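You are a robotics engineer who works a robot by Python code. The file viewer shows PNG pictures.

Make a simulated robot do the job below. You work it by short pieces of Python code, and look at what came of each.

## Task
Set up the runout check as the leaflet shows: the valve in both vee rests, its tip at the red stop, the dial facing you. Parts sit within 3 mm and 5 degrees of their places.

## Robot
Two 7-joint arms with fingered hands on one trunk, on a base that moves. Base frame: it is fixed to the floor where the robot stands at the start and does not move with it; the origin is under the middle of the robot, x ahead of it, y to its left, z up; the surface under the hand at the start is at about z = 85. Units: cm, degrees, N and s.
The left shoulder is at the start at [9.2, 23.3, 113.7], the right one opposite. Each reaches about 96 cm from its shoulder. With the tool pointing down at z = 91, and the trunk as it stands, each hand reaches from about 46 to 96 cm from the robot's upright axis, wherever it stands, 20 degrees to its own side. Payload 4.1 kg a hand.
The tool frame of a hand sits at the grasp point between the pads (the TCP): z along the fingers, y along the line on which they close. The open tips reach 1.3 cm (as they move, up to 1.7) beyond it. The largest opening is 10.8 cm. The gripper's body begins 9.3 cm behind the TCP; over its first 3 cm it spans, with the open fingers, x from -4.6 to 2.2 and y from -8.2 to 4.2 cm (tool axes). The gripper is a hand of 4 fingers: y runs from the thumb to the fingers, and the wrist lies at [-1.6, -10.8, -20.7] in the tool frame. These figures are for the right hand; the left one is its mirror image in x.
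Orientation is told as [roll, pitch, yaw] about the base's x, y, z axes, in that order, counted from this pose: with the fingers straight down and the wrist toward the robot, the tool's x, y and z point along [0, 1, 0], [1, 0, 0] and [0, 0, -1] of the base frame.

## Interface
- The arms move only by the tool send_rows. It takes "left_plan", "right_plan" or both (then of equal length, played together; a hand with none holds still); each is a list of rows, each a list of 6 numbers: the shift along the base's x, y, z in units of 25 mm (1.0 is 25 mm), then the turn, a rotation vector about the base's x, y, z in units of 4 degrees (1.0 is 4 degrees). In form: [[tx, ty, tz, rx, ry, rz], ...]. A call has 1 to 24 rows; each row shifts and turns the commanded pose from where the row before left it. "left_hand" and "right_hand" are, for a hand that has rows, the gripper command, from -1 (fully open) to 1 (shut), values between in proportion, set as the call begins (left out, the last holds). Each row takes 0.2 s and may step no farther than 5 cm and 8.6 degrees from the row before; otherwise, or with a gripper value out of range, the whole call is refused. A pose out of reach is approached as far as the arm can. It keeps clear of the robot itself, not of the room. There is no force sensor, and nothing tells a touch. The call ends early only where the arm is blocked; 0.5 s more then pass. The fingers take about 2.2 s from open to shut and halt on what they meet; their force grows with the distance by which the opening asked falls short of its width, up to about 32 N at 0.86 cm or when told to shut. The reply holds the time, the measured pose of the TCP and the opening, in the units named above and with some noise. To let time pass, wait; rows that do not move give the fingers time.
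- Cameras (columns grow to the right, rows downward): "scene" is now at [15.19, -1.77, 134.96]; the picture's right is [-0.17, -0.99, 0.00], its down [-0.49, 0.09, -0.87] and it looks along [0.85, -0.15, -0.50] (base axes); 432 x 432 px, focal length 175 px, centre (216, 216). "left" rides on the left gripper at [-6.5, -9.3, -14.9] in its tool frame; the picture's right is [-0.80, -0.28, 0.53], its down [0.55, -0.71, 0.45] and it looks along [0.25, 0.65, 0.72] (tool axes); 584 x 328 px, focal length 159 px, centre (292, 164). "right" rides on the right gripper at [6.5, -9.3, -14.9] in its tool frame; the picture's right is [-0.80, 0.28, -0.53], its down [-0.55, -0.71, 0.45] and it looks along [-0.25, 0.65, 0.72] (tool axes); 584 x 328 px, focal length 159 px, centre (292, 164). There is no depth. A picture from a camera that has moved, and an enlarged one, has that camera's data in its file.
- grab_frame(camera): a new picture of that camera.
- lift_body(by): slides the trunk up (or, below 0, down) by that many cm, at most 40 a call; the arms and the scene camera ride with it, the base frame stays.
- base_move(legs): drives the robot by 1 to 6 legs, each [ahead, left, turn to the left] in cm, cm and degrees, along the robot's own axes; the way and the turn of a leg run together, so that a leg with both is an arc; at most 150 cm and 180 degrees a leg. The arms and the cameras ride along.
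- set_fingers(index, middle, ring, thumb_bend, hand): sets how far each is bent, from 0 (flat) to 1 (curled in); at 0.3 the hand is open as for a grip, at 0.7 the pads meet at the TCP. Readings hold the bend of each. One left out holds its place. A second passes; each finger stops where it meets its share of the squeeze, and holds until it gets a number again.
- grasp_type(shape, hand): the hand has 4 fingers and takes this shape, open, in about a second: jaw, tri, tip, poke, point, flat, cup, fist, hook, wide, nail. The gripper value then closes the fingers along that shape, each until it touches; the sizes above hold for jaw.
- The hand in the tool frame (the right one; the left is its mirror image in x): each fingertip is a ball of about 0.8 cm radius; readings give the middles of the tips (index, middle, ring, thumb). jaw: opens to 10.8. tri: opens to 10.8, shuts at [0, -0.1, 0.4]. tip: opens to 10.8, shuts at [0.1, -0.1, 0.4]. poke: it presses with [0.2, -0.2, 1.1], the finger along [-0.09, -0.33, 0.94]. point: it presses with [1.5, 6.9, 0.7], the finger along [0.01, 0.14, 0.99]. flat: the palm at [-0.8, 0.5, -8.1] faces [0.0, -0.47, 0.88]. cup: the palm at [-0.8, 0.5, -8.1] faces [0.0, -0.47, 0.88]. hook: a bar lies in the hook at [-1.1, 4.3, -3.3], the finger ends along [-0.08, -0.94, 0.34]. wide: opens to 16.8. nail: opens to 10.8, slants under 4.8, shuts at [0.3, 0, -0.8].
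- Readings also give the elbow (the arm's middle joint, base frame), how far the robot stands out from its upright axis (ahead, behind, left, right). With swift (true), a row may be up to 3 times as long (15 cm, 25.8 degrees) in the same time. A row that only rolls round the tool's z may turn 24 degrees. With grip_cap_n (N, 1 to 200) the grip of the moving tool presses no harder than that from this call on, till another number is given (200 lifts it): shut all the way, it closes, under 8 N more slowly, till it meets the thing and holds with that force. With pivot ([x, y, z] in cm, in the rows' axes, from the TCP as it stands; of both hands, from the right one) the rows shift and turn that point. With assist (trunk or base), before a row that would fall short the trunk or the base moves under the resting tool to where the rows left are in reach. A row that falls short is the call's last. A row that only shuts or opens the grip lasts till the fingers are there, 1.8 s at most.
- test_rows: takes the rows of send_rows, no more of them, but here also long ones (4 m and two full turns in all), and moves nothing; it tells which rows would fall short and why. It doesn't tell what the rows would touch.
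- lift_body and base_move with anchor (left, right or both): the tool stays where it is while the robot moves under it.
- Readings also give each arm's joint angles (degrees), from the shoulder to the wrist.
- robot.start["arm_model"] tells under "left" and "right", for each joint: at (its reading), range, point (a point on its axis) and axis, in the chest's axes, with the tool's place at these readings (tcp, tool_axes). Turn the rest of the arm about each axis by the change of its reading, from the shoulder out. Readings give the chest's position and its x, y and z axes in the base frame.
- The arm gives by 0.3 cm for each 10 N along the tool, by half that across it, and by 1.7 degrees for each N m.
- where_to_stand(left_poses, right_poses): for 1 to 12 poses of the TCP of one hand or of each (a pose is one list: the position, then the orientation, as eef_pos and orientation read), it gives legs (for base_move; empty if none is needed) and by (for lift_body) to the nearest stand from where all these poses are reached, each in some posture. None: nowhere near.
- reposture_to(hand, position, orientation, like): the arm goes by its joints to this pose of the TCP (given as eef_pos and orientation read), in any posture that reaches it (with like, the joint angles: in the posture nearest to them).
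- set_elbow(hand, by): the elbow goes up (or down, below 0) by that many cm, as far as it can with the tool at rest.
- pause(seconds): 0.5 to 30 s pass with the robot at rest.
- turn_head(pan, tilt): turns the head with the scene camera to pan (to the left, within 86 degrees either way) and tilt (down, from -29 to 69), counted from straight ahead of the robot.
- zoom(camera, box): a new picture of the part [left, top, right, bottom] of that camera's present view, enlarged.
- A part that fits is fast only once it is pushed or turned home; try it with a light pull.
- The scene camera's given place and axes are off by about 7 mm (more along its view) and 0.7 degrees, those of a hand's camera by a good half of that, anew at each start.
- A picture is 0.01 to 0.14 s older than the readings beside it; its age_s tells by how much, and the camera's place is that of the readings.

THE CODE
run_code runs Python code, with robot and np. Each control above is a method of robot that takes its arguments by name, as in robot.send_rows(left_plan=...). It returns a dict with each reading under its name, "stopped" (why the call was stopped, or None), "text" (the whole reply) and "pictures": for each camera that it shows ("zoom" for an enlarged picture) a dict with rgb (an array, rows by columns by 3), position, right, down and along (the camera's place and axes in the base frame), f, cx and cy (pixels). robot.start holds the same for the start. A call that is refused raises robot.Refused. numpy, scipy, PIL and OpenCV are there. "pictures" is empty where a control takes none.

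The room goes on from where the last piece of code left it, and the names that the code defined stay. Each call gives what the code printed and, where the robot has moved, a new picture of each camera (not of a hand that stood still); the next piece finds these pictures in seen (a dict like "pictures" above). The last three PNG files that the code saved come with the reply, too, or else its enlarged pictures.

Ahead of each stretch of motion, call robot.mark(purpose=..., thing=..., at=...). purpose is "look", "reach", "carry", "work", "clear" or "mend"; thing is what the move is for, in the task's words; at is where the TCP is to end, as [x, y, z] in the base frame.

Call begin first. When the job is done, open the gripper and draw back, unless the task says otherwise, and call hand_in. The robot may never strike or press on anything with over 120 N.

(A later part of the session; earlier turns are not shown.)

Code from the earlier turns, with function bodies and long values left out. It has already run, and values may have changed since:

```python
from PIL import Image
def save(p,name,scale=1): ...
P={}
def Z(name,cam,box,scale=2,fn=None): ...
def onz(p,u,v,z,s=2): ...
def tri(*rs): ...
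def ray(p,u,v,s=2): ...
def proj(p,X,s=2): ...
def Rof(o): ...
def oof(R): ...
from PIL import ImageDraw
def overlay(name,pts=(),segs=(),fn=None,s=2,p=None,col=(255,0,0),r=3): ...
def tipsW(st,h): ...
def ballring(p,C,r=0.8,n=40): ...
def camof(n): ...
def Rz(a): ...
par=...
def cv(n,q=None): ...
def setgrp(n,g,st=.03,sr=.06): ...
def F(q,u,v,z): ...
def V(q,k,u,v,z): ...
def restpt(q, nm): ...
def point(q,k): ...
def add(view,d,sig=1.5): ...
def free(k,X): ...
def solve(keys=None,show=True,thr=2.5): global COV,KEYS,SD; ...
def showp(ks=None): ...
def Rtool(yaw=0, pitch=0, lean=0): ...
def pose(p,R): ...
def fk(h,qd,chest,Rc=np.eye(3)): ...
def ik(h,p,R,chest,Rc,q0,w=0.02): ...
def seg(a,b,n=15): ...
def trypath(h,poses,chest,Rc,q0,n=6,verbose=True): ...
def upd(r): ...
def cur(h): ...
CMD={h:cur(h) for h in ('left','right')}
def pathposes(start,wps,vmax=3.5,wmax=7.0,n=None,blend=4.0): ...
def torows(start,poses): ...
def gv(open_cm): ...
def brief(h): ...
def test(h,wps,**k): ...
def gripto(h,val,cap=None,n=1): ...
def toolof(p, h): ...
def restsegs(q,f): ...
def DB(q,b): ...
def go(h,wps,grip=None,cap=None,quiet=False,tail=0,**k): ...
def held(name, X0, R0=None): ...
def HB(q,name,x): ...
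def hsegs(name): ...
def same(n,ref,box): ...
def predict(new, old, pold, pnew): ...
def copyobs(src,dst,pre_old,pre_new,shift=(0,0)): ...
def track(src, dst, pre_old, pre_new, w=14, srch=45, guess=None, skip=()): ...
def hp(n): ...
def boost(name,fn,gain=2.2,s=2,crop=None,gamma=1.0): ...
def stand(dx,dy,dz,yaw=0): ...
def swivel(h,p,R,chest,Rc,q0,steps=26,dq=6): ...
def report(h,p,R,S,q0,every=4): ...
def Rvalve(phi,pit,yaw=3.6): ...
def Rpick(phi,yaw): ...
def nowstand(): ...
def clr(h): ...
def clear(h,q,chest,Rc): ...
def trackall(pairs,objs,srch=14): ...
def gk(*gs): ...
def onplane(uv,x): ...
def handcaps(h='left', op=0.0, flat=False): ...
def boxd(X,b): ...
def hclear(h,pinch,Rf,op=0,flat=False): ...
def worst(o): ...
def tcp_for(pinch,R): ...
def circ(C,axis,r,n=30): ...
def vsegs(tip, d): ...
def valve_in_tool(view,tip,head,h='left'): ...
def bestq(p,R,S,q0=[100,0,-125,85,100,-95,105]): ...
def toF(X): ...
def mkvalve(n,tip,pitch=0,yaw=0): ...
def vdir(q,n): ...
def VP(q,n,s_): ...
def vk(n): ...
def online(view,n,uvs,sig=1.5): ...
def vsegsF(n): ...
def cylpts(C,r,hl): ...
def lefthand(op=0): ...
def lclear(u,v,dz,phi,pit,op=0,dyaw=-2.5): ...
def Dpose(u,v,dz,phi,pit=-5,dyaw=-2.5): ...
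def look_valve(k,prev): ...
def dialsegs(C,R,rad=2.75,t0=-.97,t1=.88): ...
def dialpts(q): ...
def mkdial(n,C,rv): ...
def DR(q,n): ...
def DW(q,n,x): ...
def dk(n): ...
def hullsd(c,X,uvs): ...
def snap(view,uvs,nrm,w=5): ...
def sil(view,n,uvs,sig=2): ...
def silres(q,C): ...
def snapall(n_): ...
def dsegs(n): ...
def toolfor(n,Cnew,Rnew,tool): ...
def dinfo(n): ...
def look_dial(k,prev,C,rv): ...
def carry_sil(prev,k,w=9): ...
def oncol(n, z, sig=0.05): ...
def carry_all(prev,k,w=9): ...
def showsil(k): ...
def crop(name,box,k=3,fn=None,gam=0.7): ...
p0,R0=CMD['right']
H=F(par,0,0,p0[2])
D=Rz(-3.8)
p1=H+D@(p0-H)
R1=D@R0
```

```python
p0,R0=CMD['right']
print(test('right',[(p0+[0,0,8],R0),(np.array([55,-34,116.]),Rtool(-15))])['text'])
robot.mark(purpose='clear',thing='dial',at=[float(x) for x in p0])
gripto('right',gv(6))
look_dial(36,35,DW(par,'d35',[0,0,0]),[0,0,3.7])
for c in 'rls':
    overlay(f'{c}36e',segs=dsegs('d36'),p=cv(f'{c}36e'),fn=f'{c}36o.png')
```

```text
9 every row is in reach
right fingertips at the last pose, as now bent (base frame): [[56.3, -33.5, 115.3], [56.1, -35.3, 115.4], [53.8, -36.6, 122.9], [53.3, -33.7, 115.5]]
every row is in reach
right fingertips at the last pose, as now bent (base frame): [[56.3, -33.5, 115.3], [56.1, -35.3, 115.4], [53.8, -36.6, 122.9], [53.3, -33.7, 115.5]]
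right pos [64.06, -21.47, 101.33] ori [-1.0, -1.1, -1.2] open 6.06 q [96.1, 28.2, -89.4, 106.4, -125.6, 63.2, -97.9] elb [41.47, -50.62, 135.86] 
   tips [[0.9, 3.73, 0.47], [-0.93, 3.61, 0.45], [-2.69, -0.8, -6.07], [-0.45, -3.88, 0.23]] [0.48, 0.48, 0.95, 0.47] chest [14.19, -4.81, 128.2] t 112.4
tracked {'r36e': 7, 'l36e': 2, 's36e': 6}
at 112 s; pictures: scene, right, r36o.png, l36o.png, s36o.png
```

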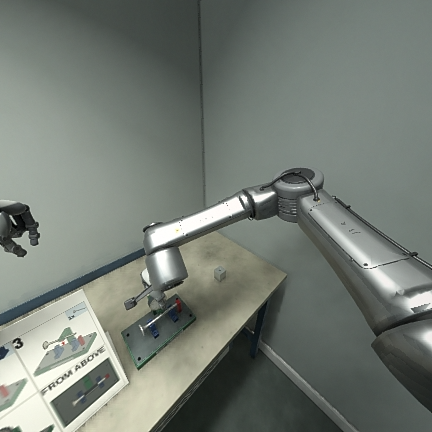

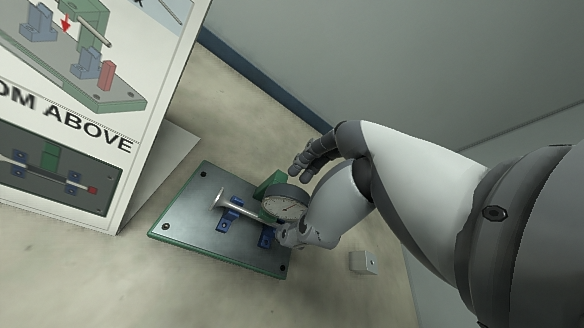

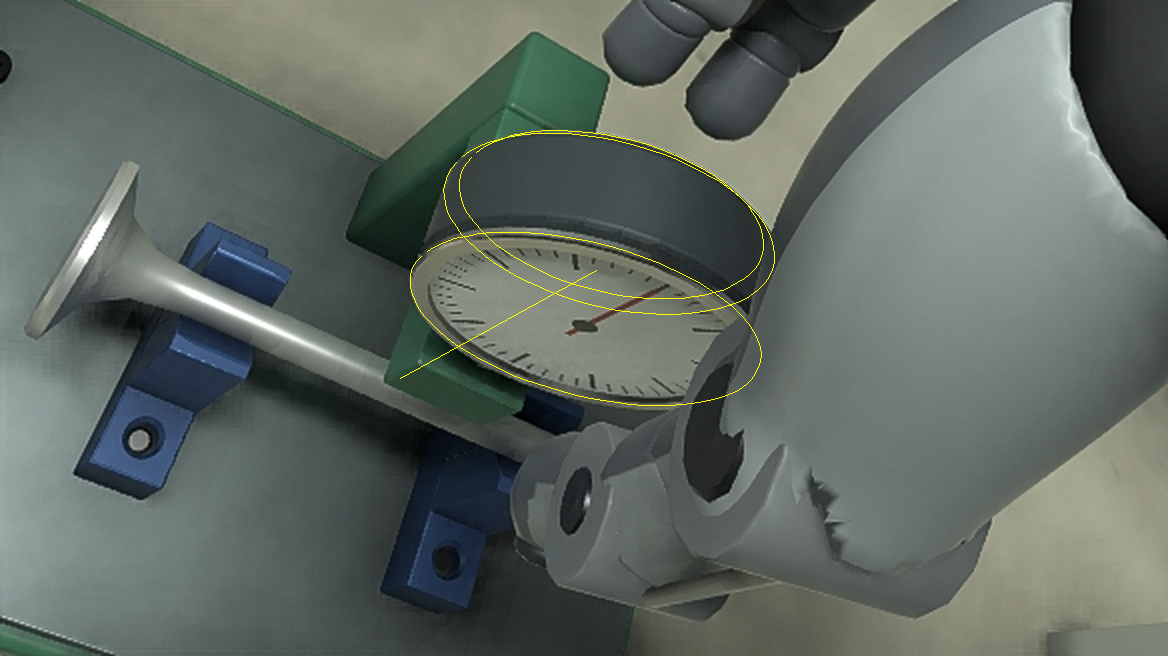

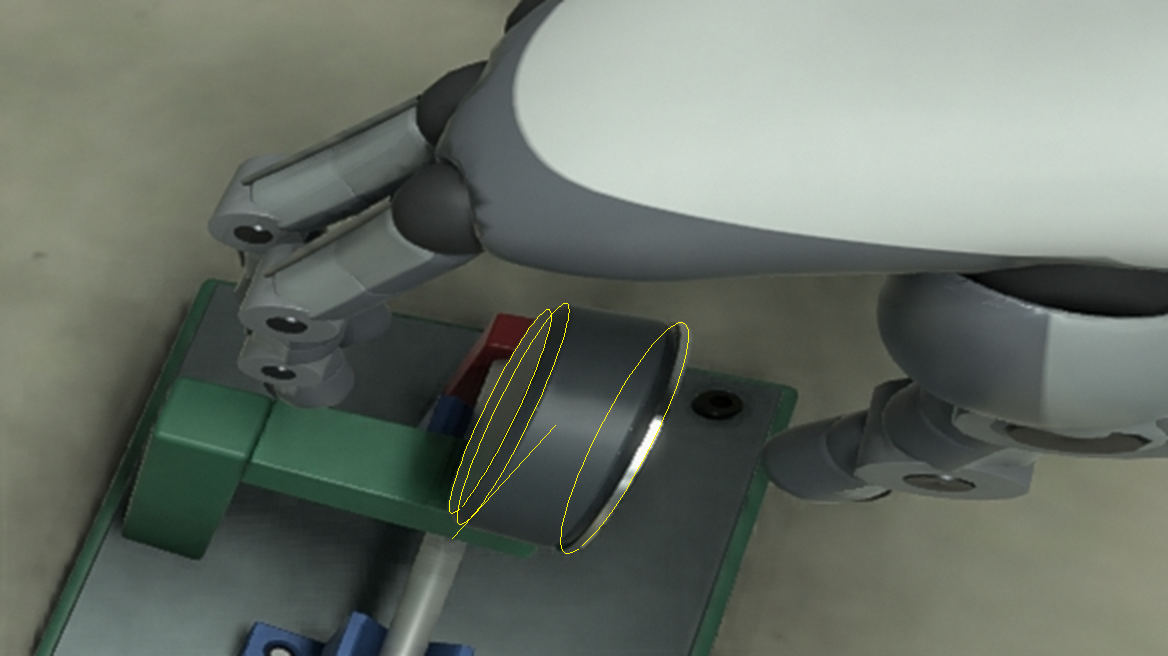

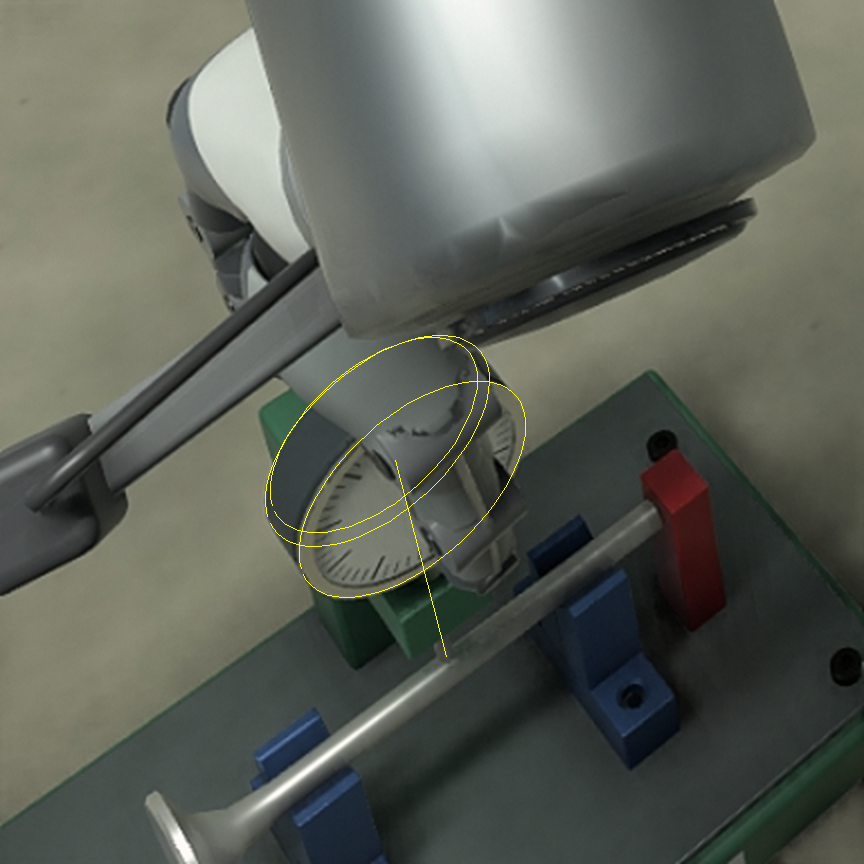

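```python
p0,R0=CMD['right']
wps=[(p0+[0,0,8],R0),(np.array([53,-33,115.]),Rtool(-12))]
r=test('right',wps)
robot.mark(purpose='clear',thing='dial',at=[53,-33,115])
go('right',wps,grip=-1)
```

```text
9 every row is in reach
right fingertips at the last pose, as now bent (base frame): [[56.8, -32.9, 114.4], [56.5, -34.7, 114.5], [51.7, -35.5, 120.9], [49.1, -32.6, 114.6]]
right pos [53.15, -32.96, 114.87] ori [0.1, -0.2, -11.9] open 10.55 q [104.0, 56.6, -82.4, 127.0, -108.8, 70.0, -98.5] elb [27.05, -60.6, 144.87] 
   tips [[0.95, 6.09, 0.42], [-0.94, 6.13, 0.43], [-2.69, -0.8, -6.07], [-0.61, -6.17, 0.22]] [0.3, 0.3, 0.95, 0.31] chest [14.02, -4.93, 128.03] t 114.7
   err [ 0.15  0.04 -0.13] [ 0.056 -0.216  0.1  ]
at 115 s; pictures: scene, right
```

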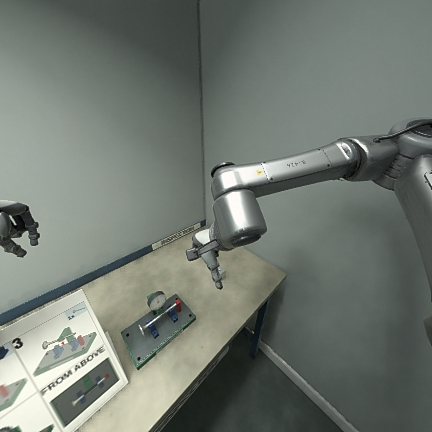

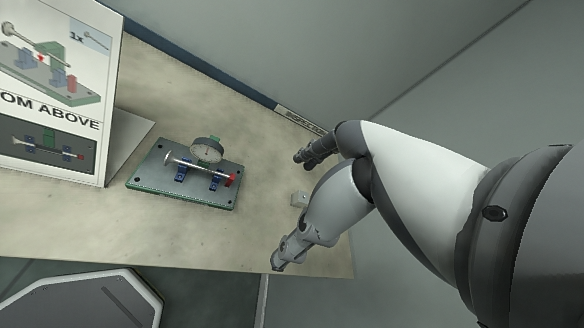

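```python
Z('r37f','right',[150,128,250,200]); Z('s37f','scene',[128,282,196,350]); Z('l37f','left',[440,135,540,225])
setgrp('r37f','r37',.15,.3); setgrp('s37f','s37',.15,.2); setgrp('l37f','l37',.1,.15)
for c in 'rsl':
    overlay(f'{c}37f',fn=f'{c}37o.png')
```

```text
at 115 s; pictures: r37o.png, s37o.png, l37o.png
```

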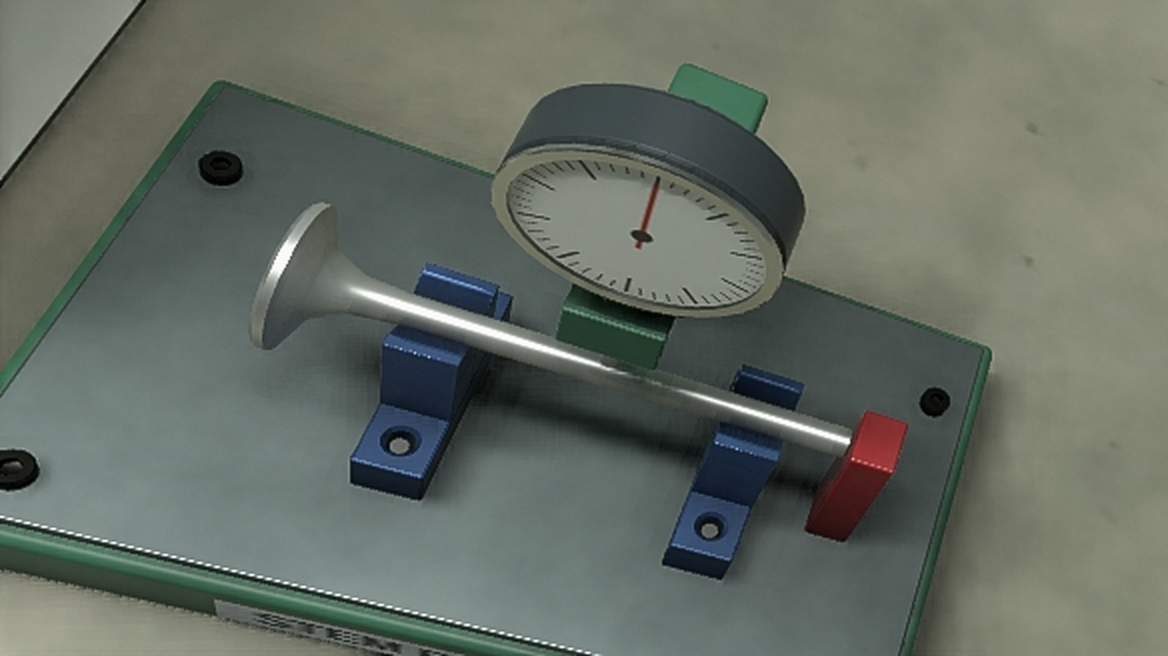

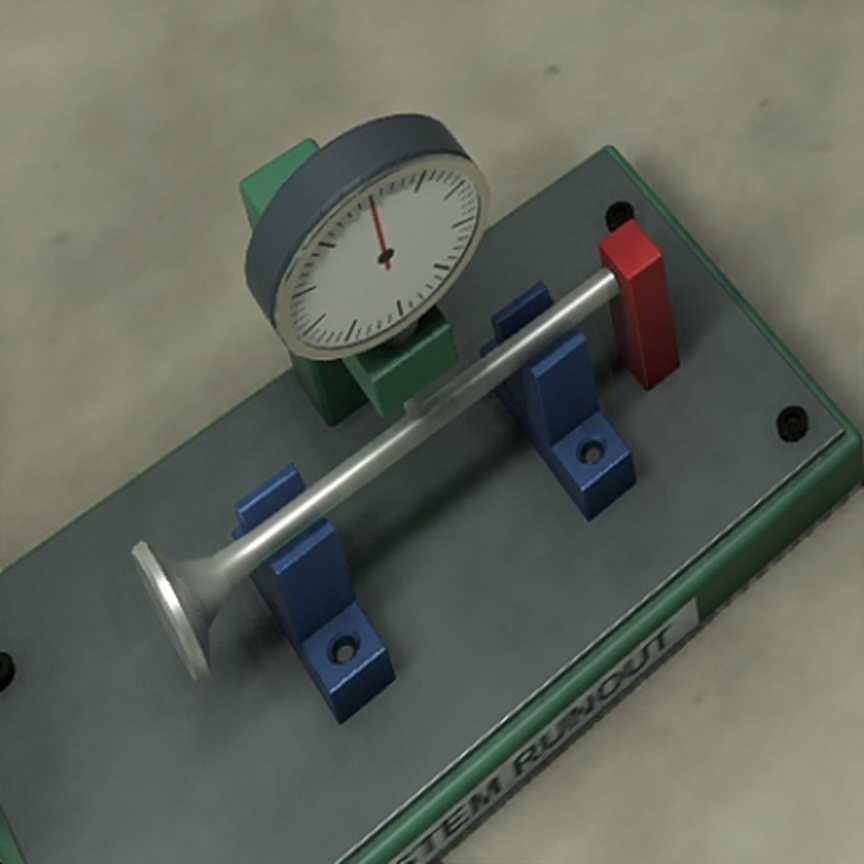

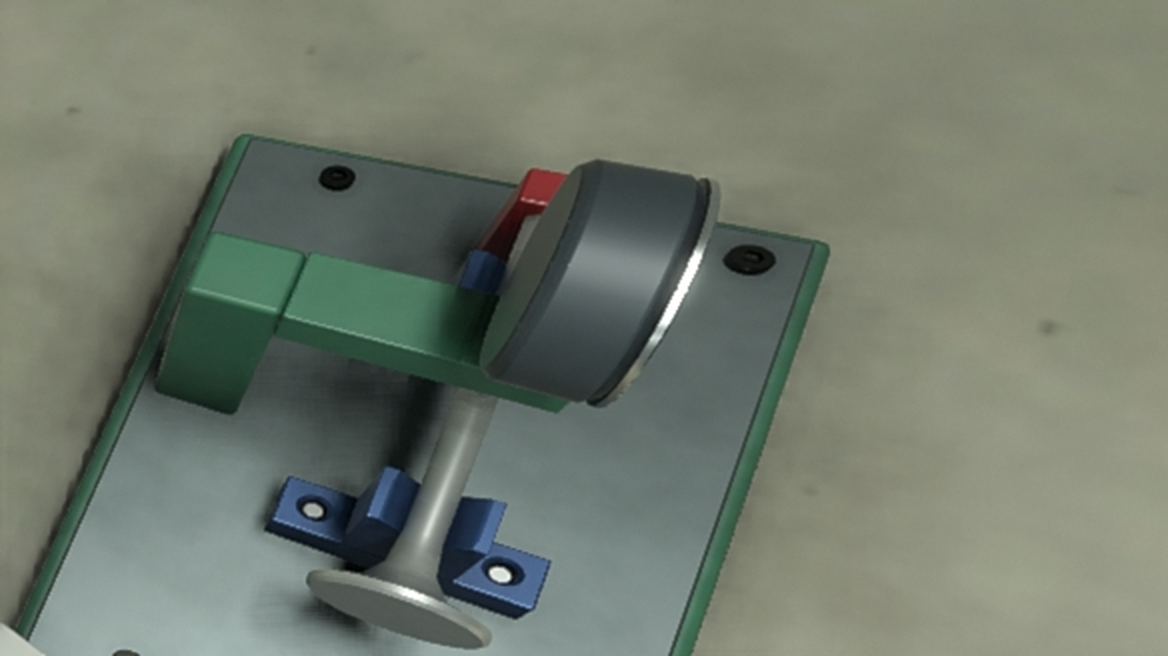

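```python
print(list(P)[:40])
trackall([('s36e','s37f'),('l36e','l37f')],[('',''),('hR','hR')],srch=14)
solve(gk('s37','l37'),show=False)
for c in 'sl':
    overlay(f'{c}37f',segs=dsegs('d36'),p=cv(f'{c}37f'),fn=f'{c}37o.png')
Z('r37t','right',[215,165,245,192]); overlay('r37t',fn='r37t.png')
```

```text
['s_fix', 'r_fix', 'l_fix', 's_v1', 'r_v1', 's_dial', 'scene0', 'left0', 'right0', 'l_v2', 'l_valve', 'r_valve', 's_rh', 's_lh', 'r_rh', 'r1_v1', 'r1_fix', 'r1_dial', 's1_v1', 'r2_v1', 's2_v1', 'r2_dial', 'r2_fix', 'r3_v1', 'r4', 's4', 'l4', 'r5', 's5', 'r6', 's6', 'r7', 's7', 'r7b', 'r7c', 's7b', 's8', 'r8', 'r8v2', 's9f']
tracked {'s37f': 4, 'l37f': 1}
at 115 s; pictures: s37o.png, l37o.png, r37t.png
```

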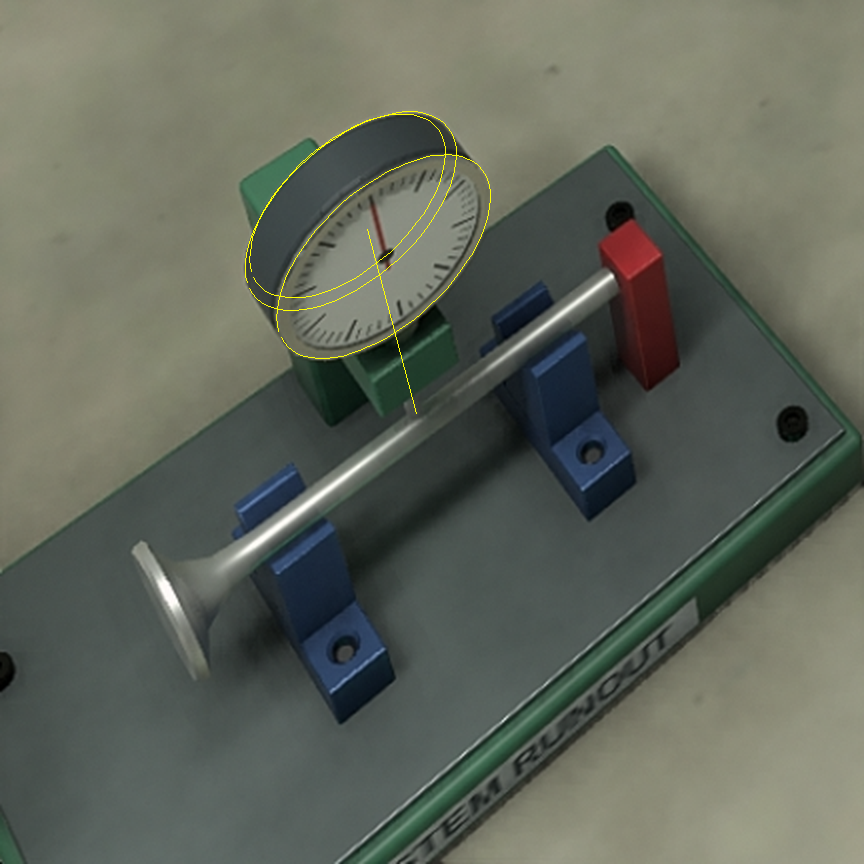

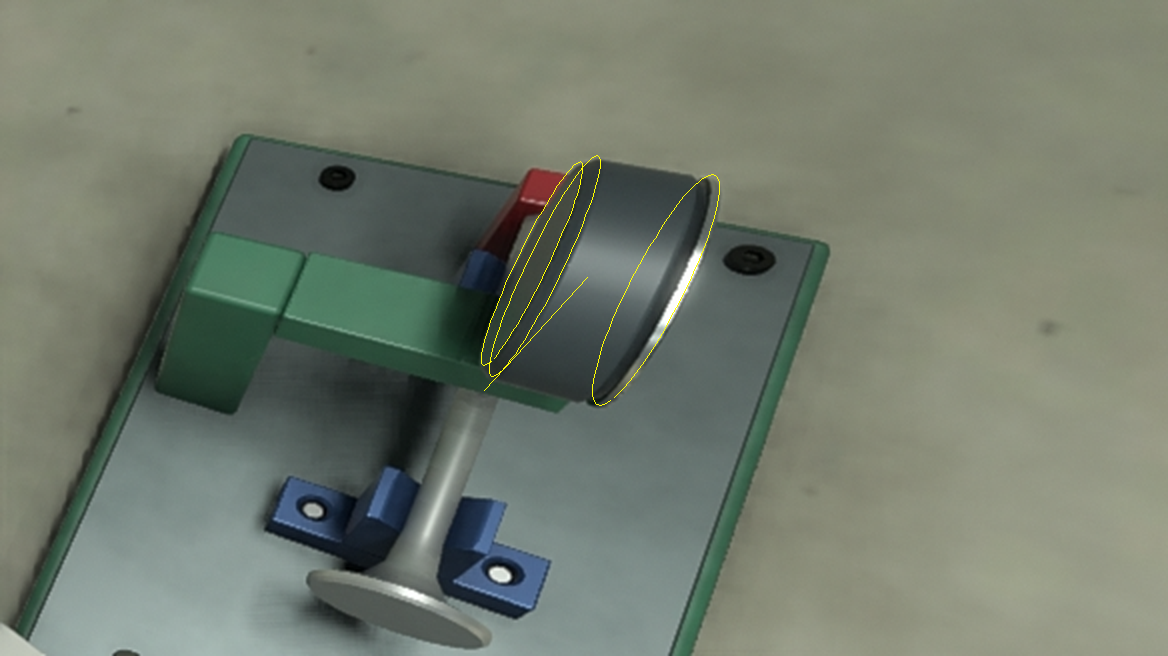

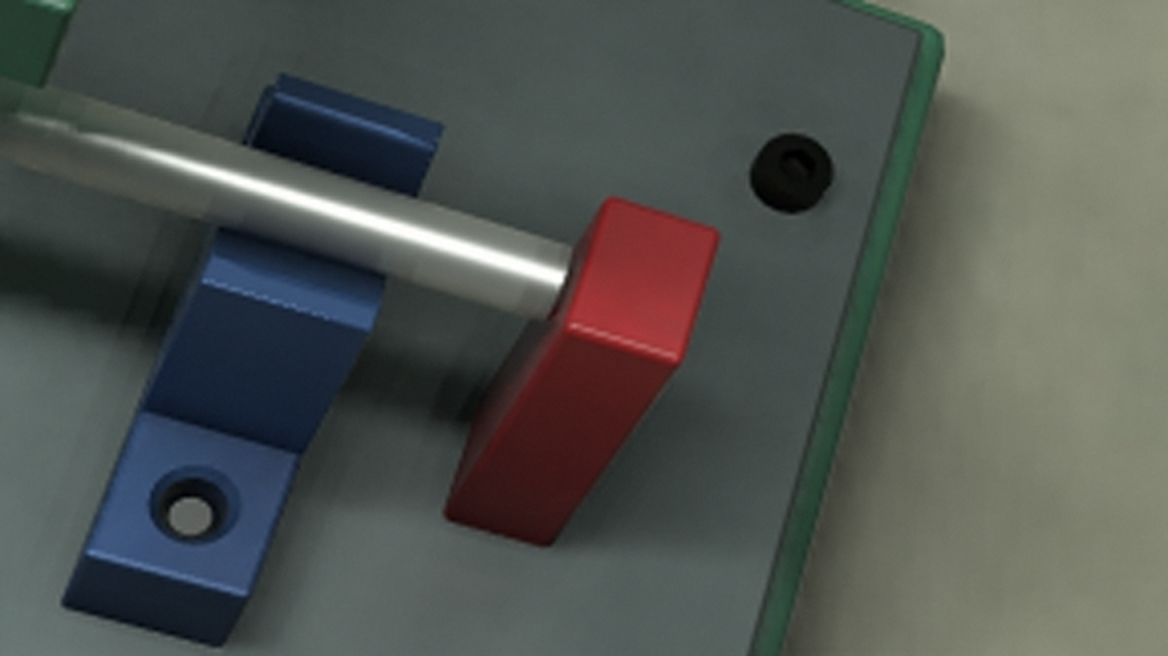

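```python
print([k for k in P if 'leaf' in k or 'lf' in k])
brief('left'); print(CMD['left'])
r=test('left',[(np.array([62,8,124.]),Rtool(-30))])
import glob,os
print(sorted(glob.glob('*.png'),key=os.path.getmtime)[:15])
Z('s37leaf','scene',[0,285,140,425]); overlay('s37leaf',fn='s37leaf.png')
overlay('scene0',fn='scene0_again.png')
```

```text
['l_self']
left pos [78.99, 0.15, 123.75] ori [-0.3, 0.2, -30.0] open 2.16 q [128.5, 101.7, -119.2, 134.8, 78.0, -58.9, 60.8] elb [55.67, 38.35, 145.09] 
   tips [[0.0, 1.85, 0.4], [0.84, -0.38, -5.04], [2.68, -0.79, -5.96], [0.08, -2.04, 0.29]] [0.61, 0.93, 0.95, 0.62] chest [14.02, -4.93, 128.03] t 114.7
(array([ 79.,   0., 124.]), array([[ 0.5  ,  0.866,  0.   ],
       [ 0.866, -0.5  ,  0.   ],
       [ 0.   ,  0.   , -1.   ]]))
7 left hand would fall short: row 4, 5, 6, 7 (row 4: joint 4 at its end (1 is at the shoulder); short by 1.6 cm and 0.0 degrees; another posture of the arm reaches the last pose; with assist the robot looks for a place from which the rows are in reach)
left fingertips at the last pose, as now bent (base frame): [[63.6, 7.0, 123.5], [62.1, 8.9, 129.0], [62.6, 10.7, 129.9], [60.3, 9.0, 123.6]]
['s_fix.png', 'r_fix.png', 'l_fix.png', 's_v1.png', 'r_v1.png', 's_dial.png', 'l_v2.png', 'l_valve.png', 'r_valve.png', 's_rh.png', 's_lh.png', 'r_rh.png', 'r1_dial.png', 'r1_v1.png', 'r1_fix.png']
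at 115 s; pictures: scene, s37leaf.png, scene0_again.png
```

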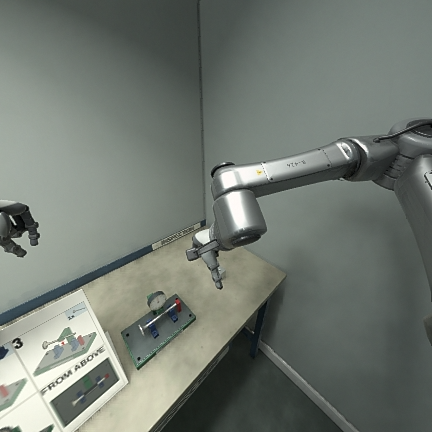

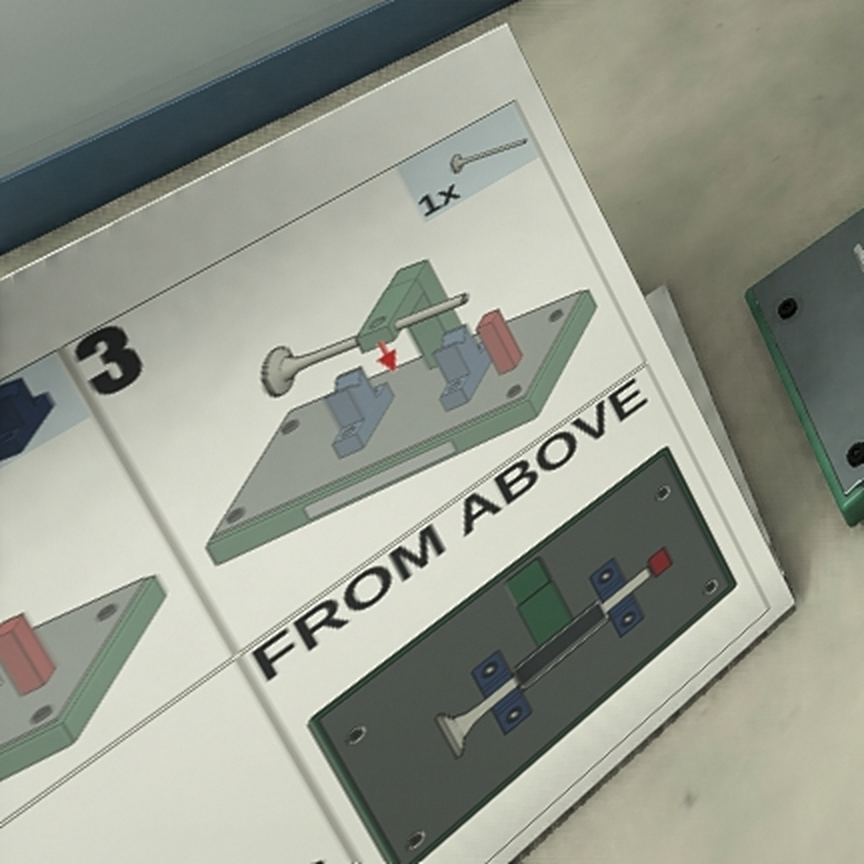

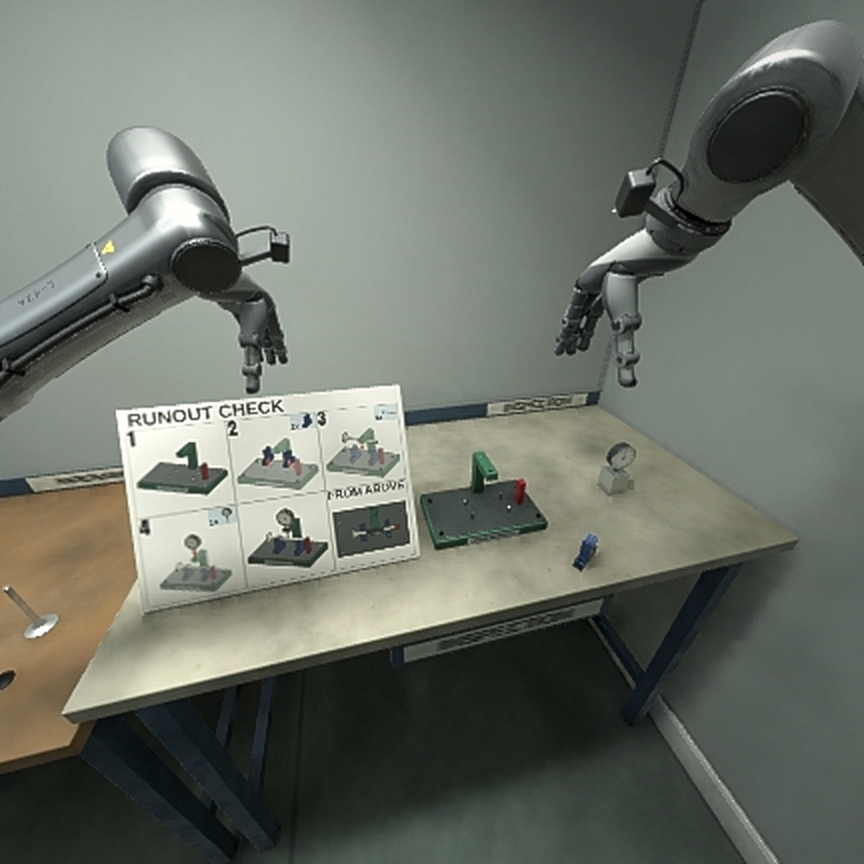

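```python
robot.mark(purpose='clear',thing='valve',at=[79,0,124])
gripto('left',-1,cap=200)
Z('s38f','scene',[110,255,240,385])
bx,by,bw,bh=par['dbx'],par['dby'],par['dbw'],par['dbh']
overlay('s38f',fn='s38o.png')
Z('r38b','right',[270,175,330,225])
Rb=Rz(par['dba']); top=[np.array([bx,by,85.1+bh])+Rb@np.array([a*bw,b*bw,0]) for a,b in [(1,1),(1,-1),(-1,-1),(-1,1),(1,1)]]
setgrp('r38b','r38',.15,.3)
overlay('r38b',segs=[top],p=cv('r38b'),fn='r38o.png')
```

```text
left pos [78.86, -0.1, 123.78] ori [-0.3, 0.2, -30.0] open 10.37 q [128.5, 101.5, -119.0, 135.1, 78.0, -59.1, 61.3] elb [55.57, 38.39, 145.5] 
   tips [[-0.01, 5.56, 0.54], [0.84, -0.38, -5.04], [2.68, -0.79, -5.96], [0.64, -6.01, 0.17]] [0.32, 0.93, 0.95, 0.31] chest [14.06, -4.93, 128.03] t 117.1
at 117 s; pictures: scene, left, s38o.png, r38b.png, r38o.png
```

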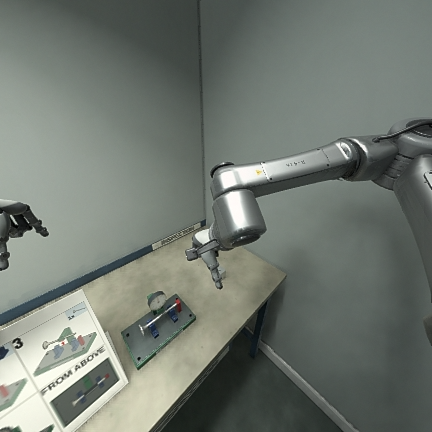

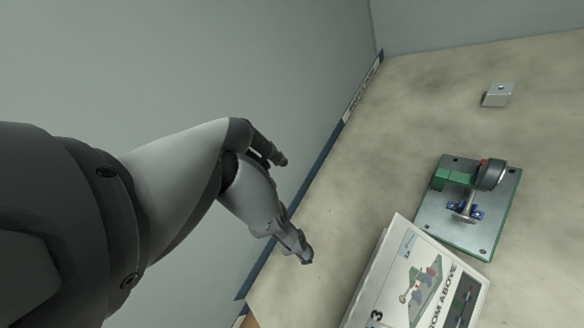

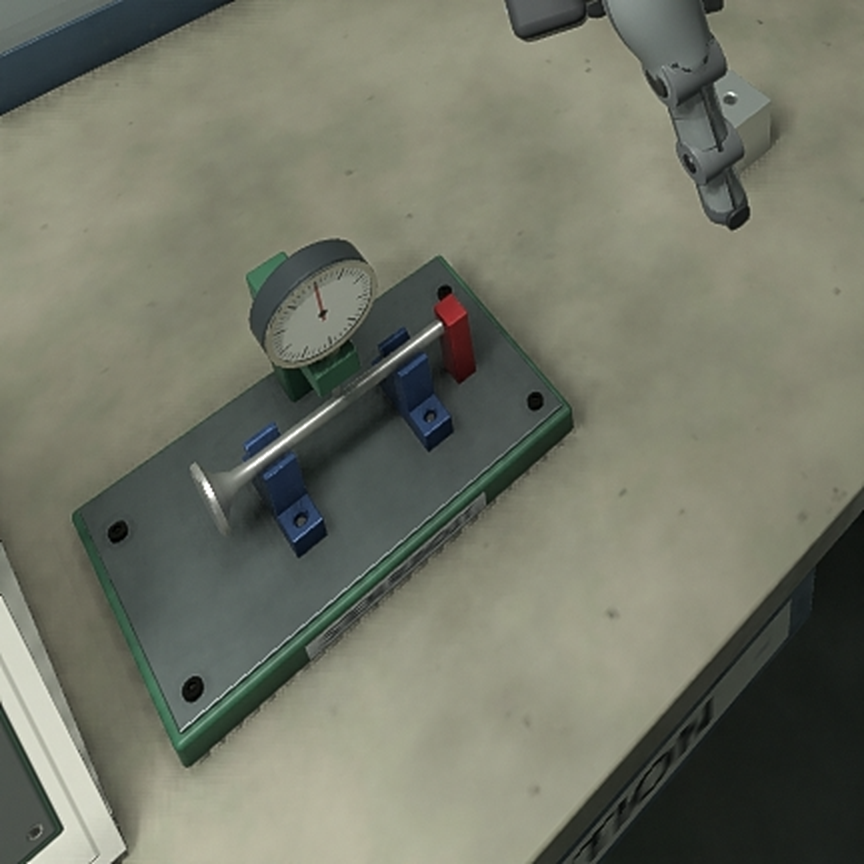

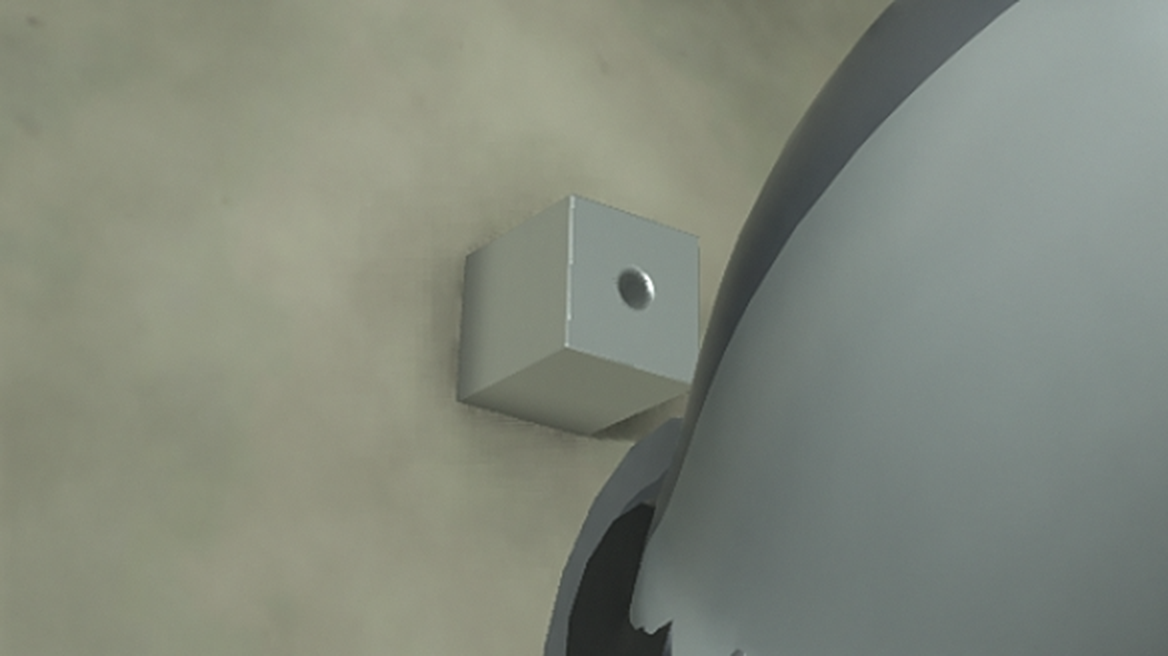

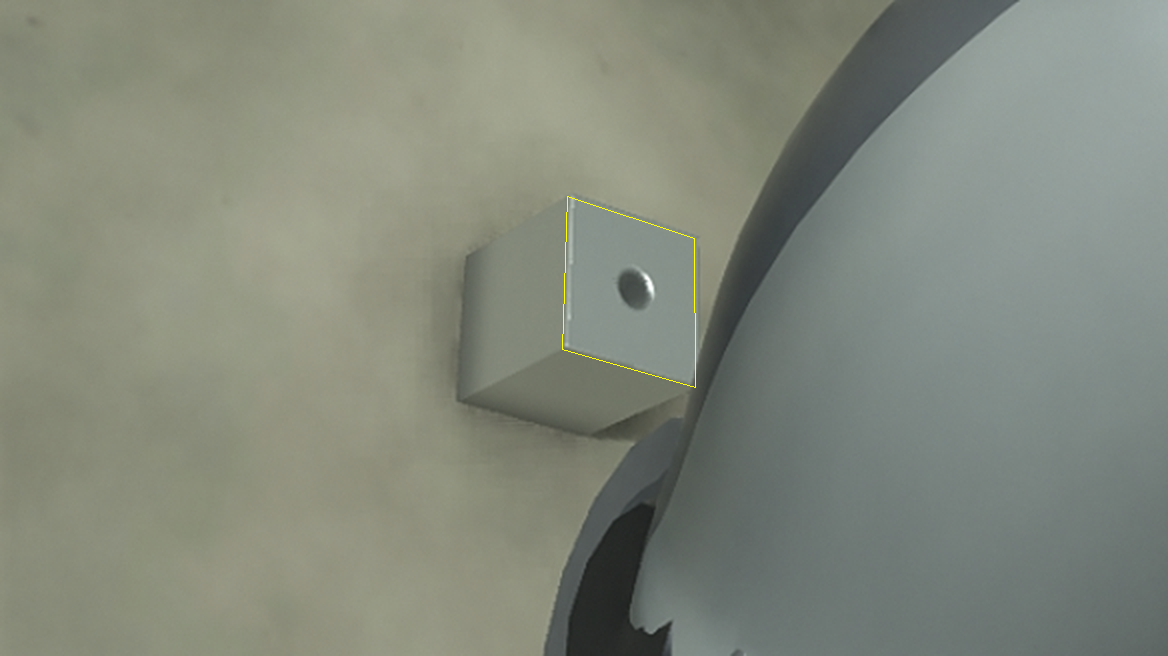

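Request:
hand_in()

```text
Handed in.
```

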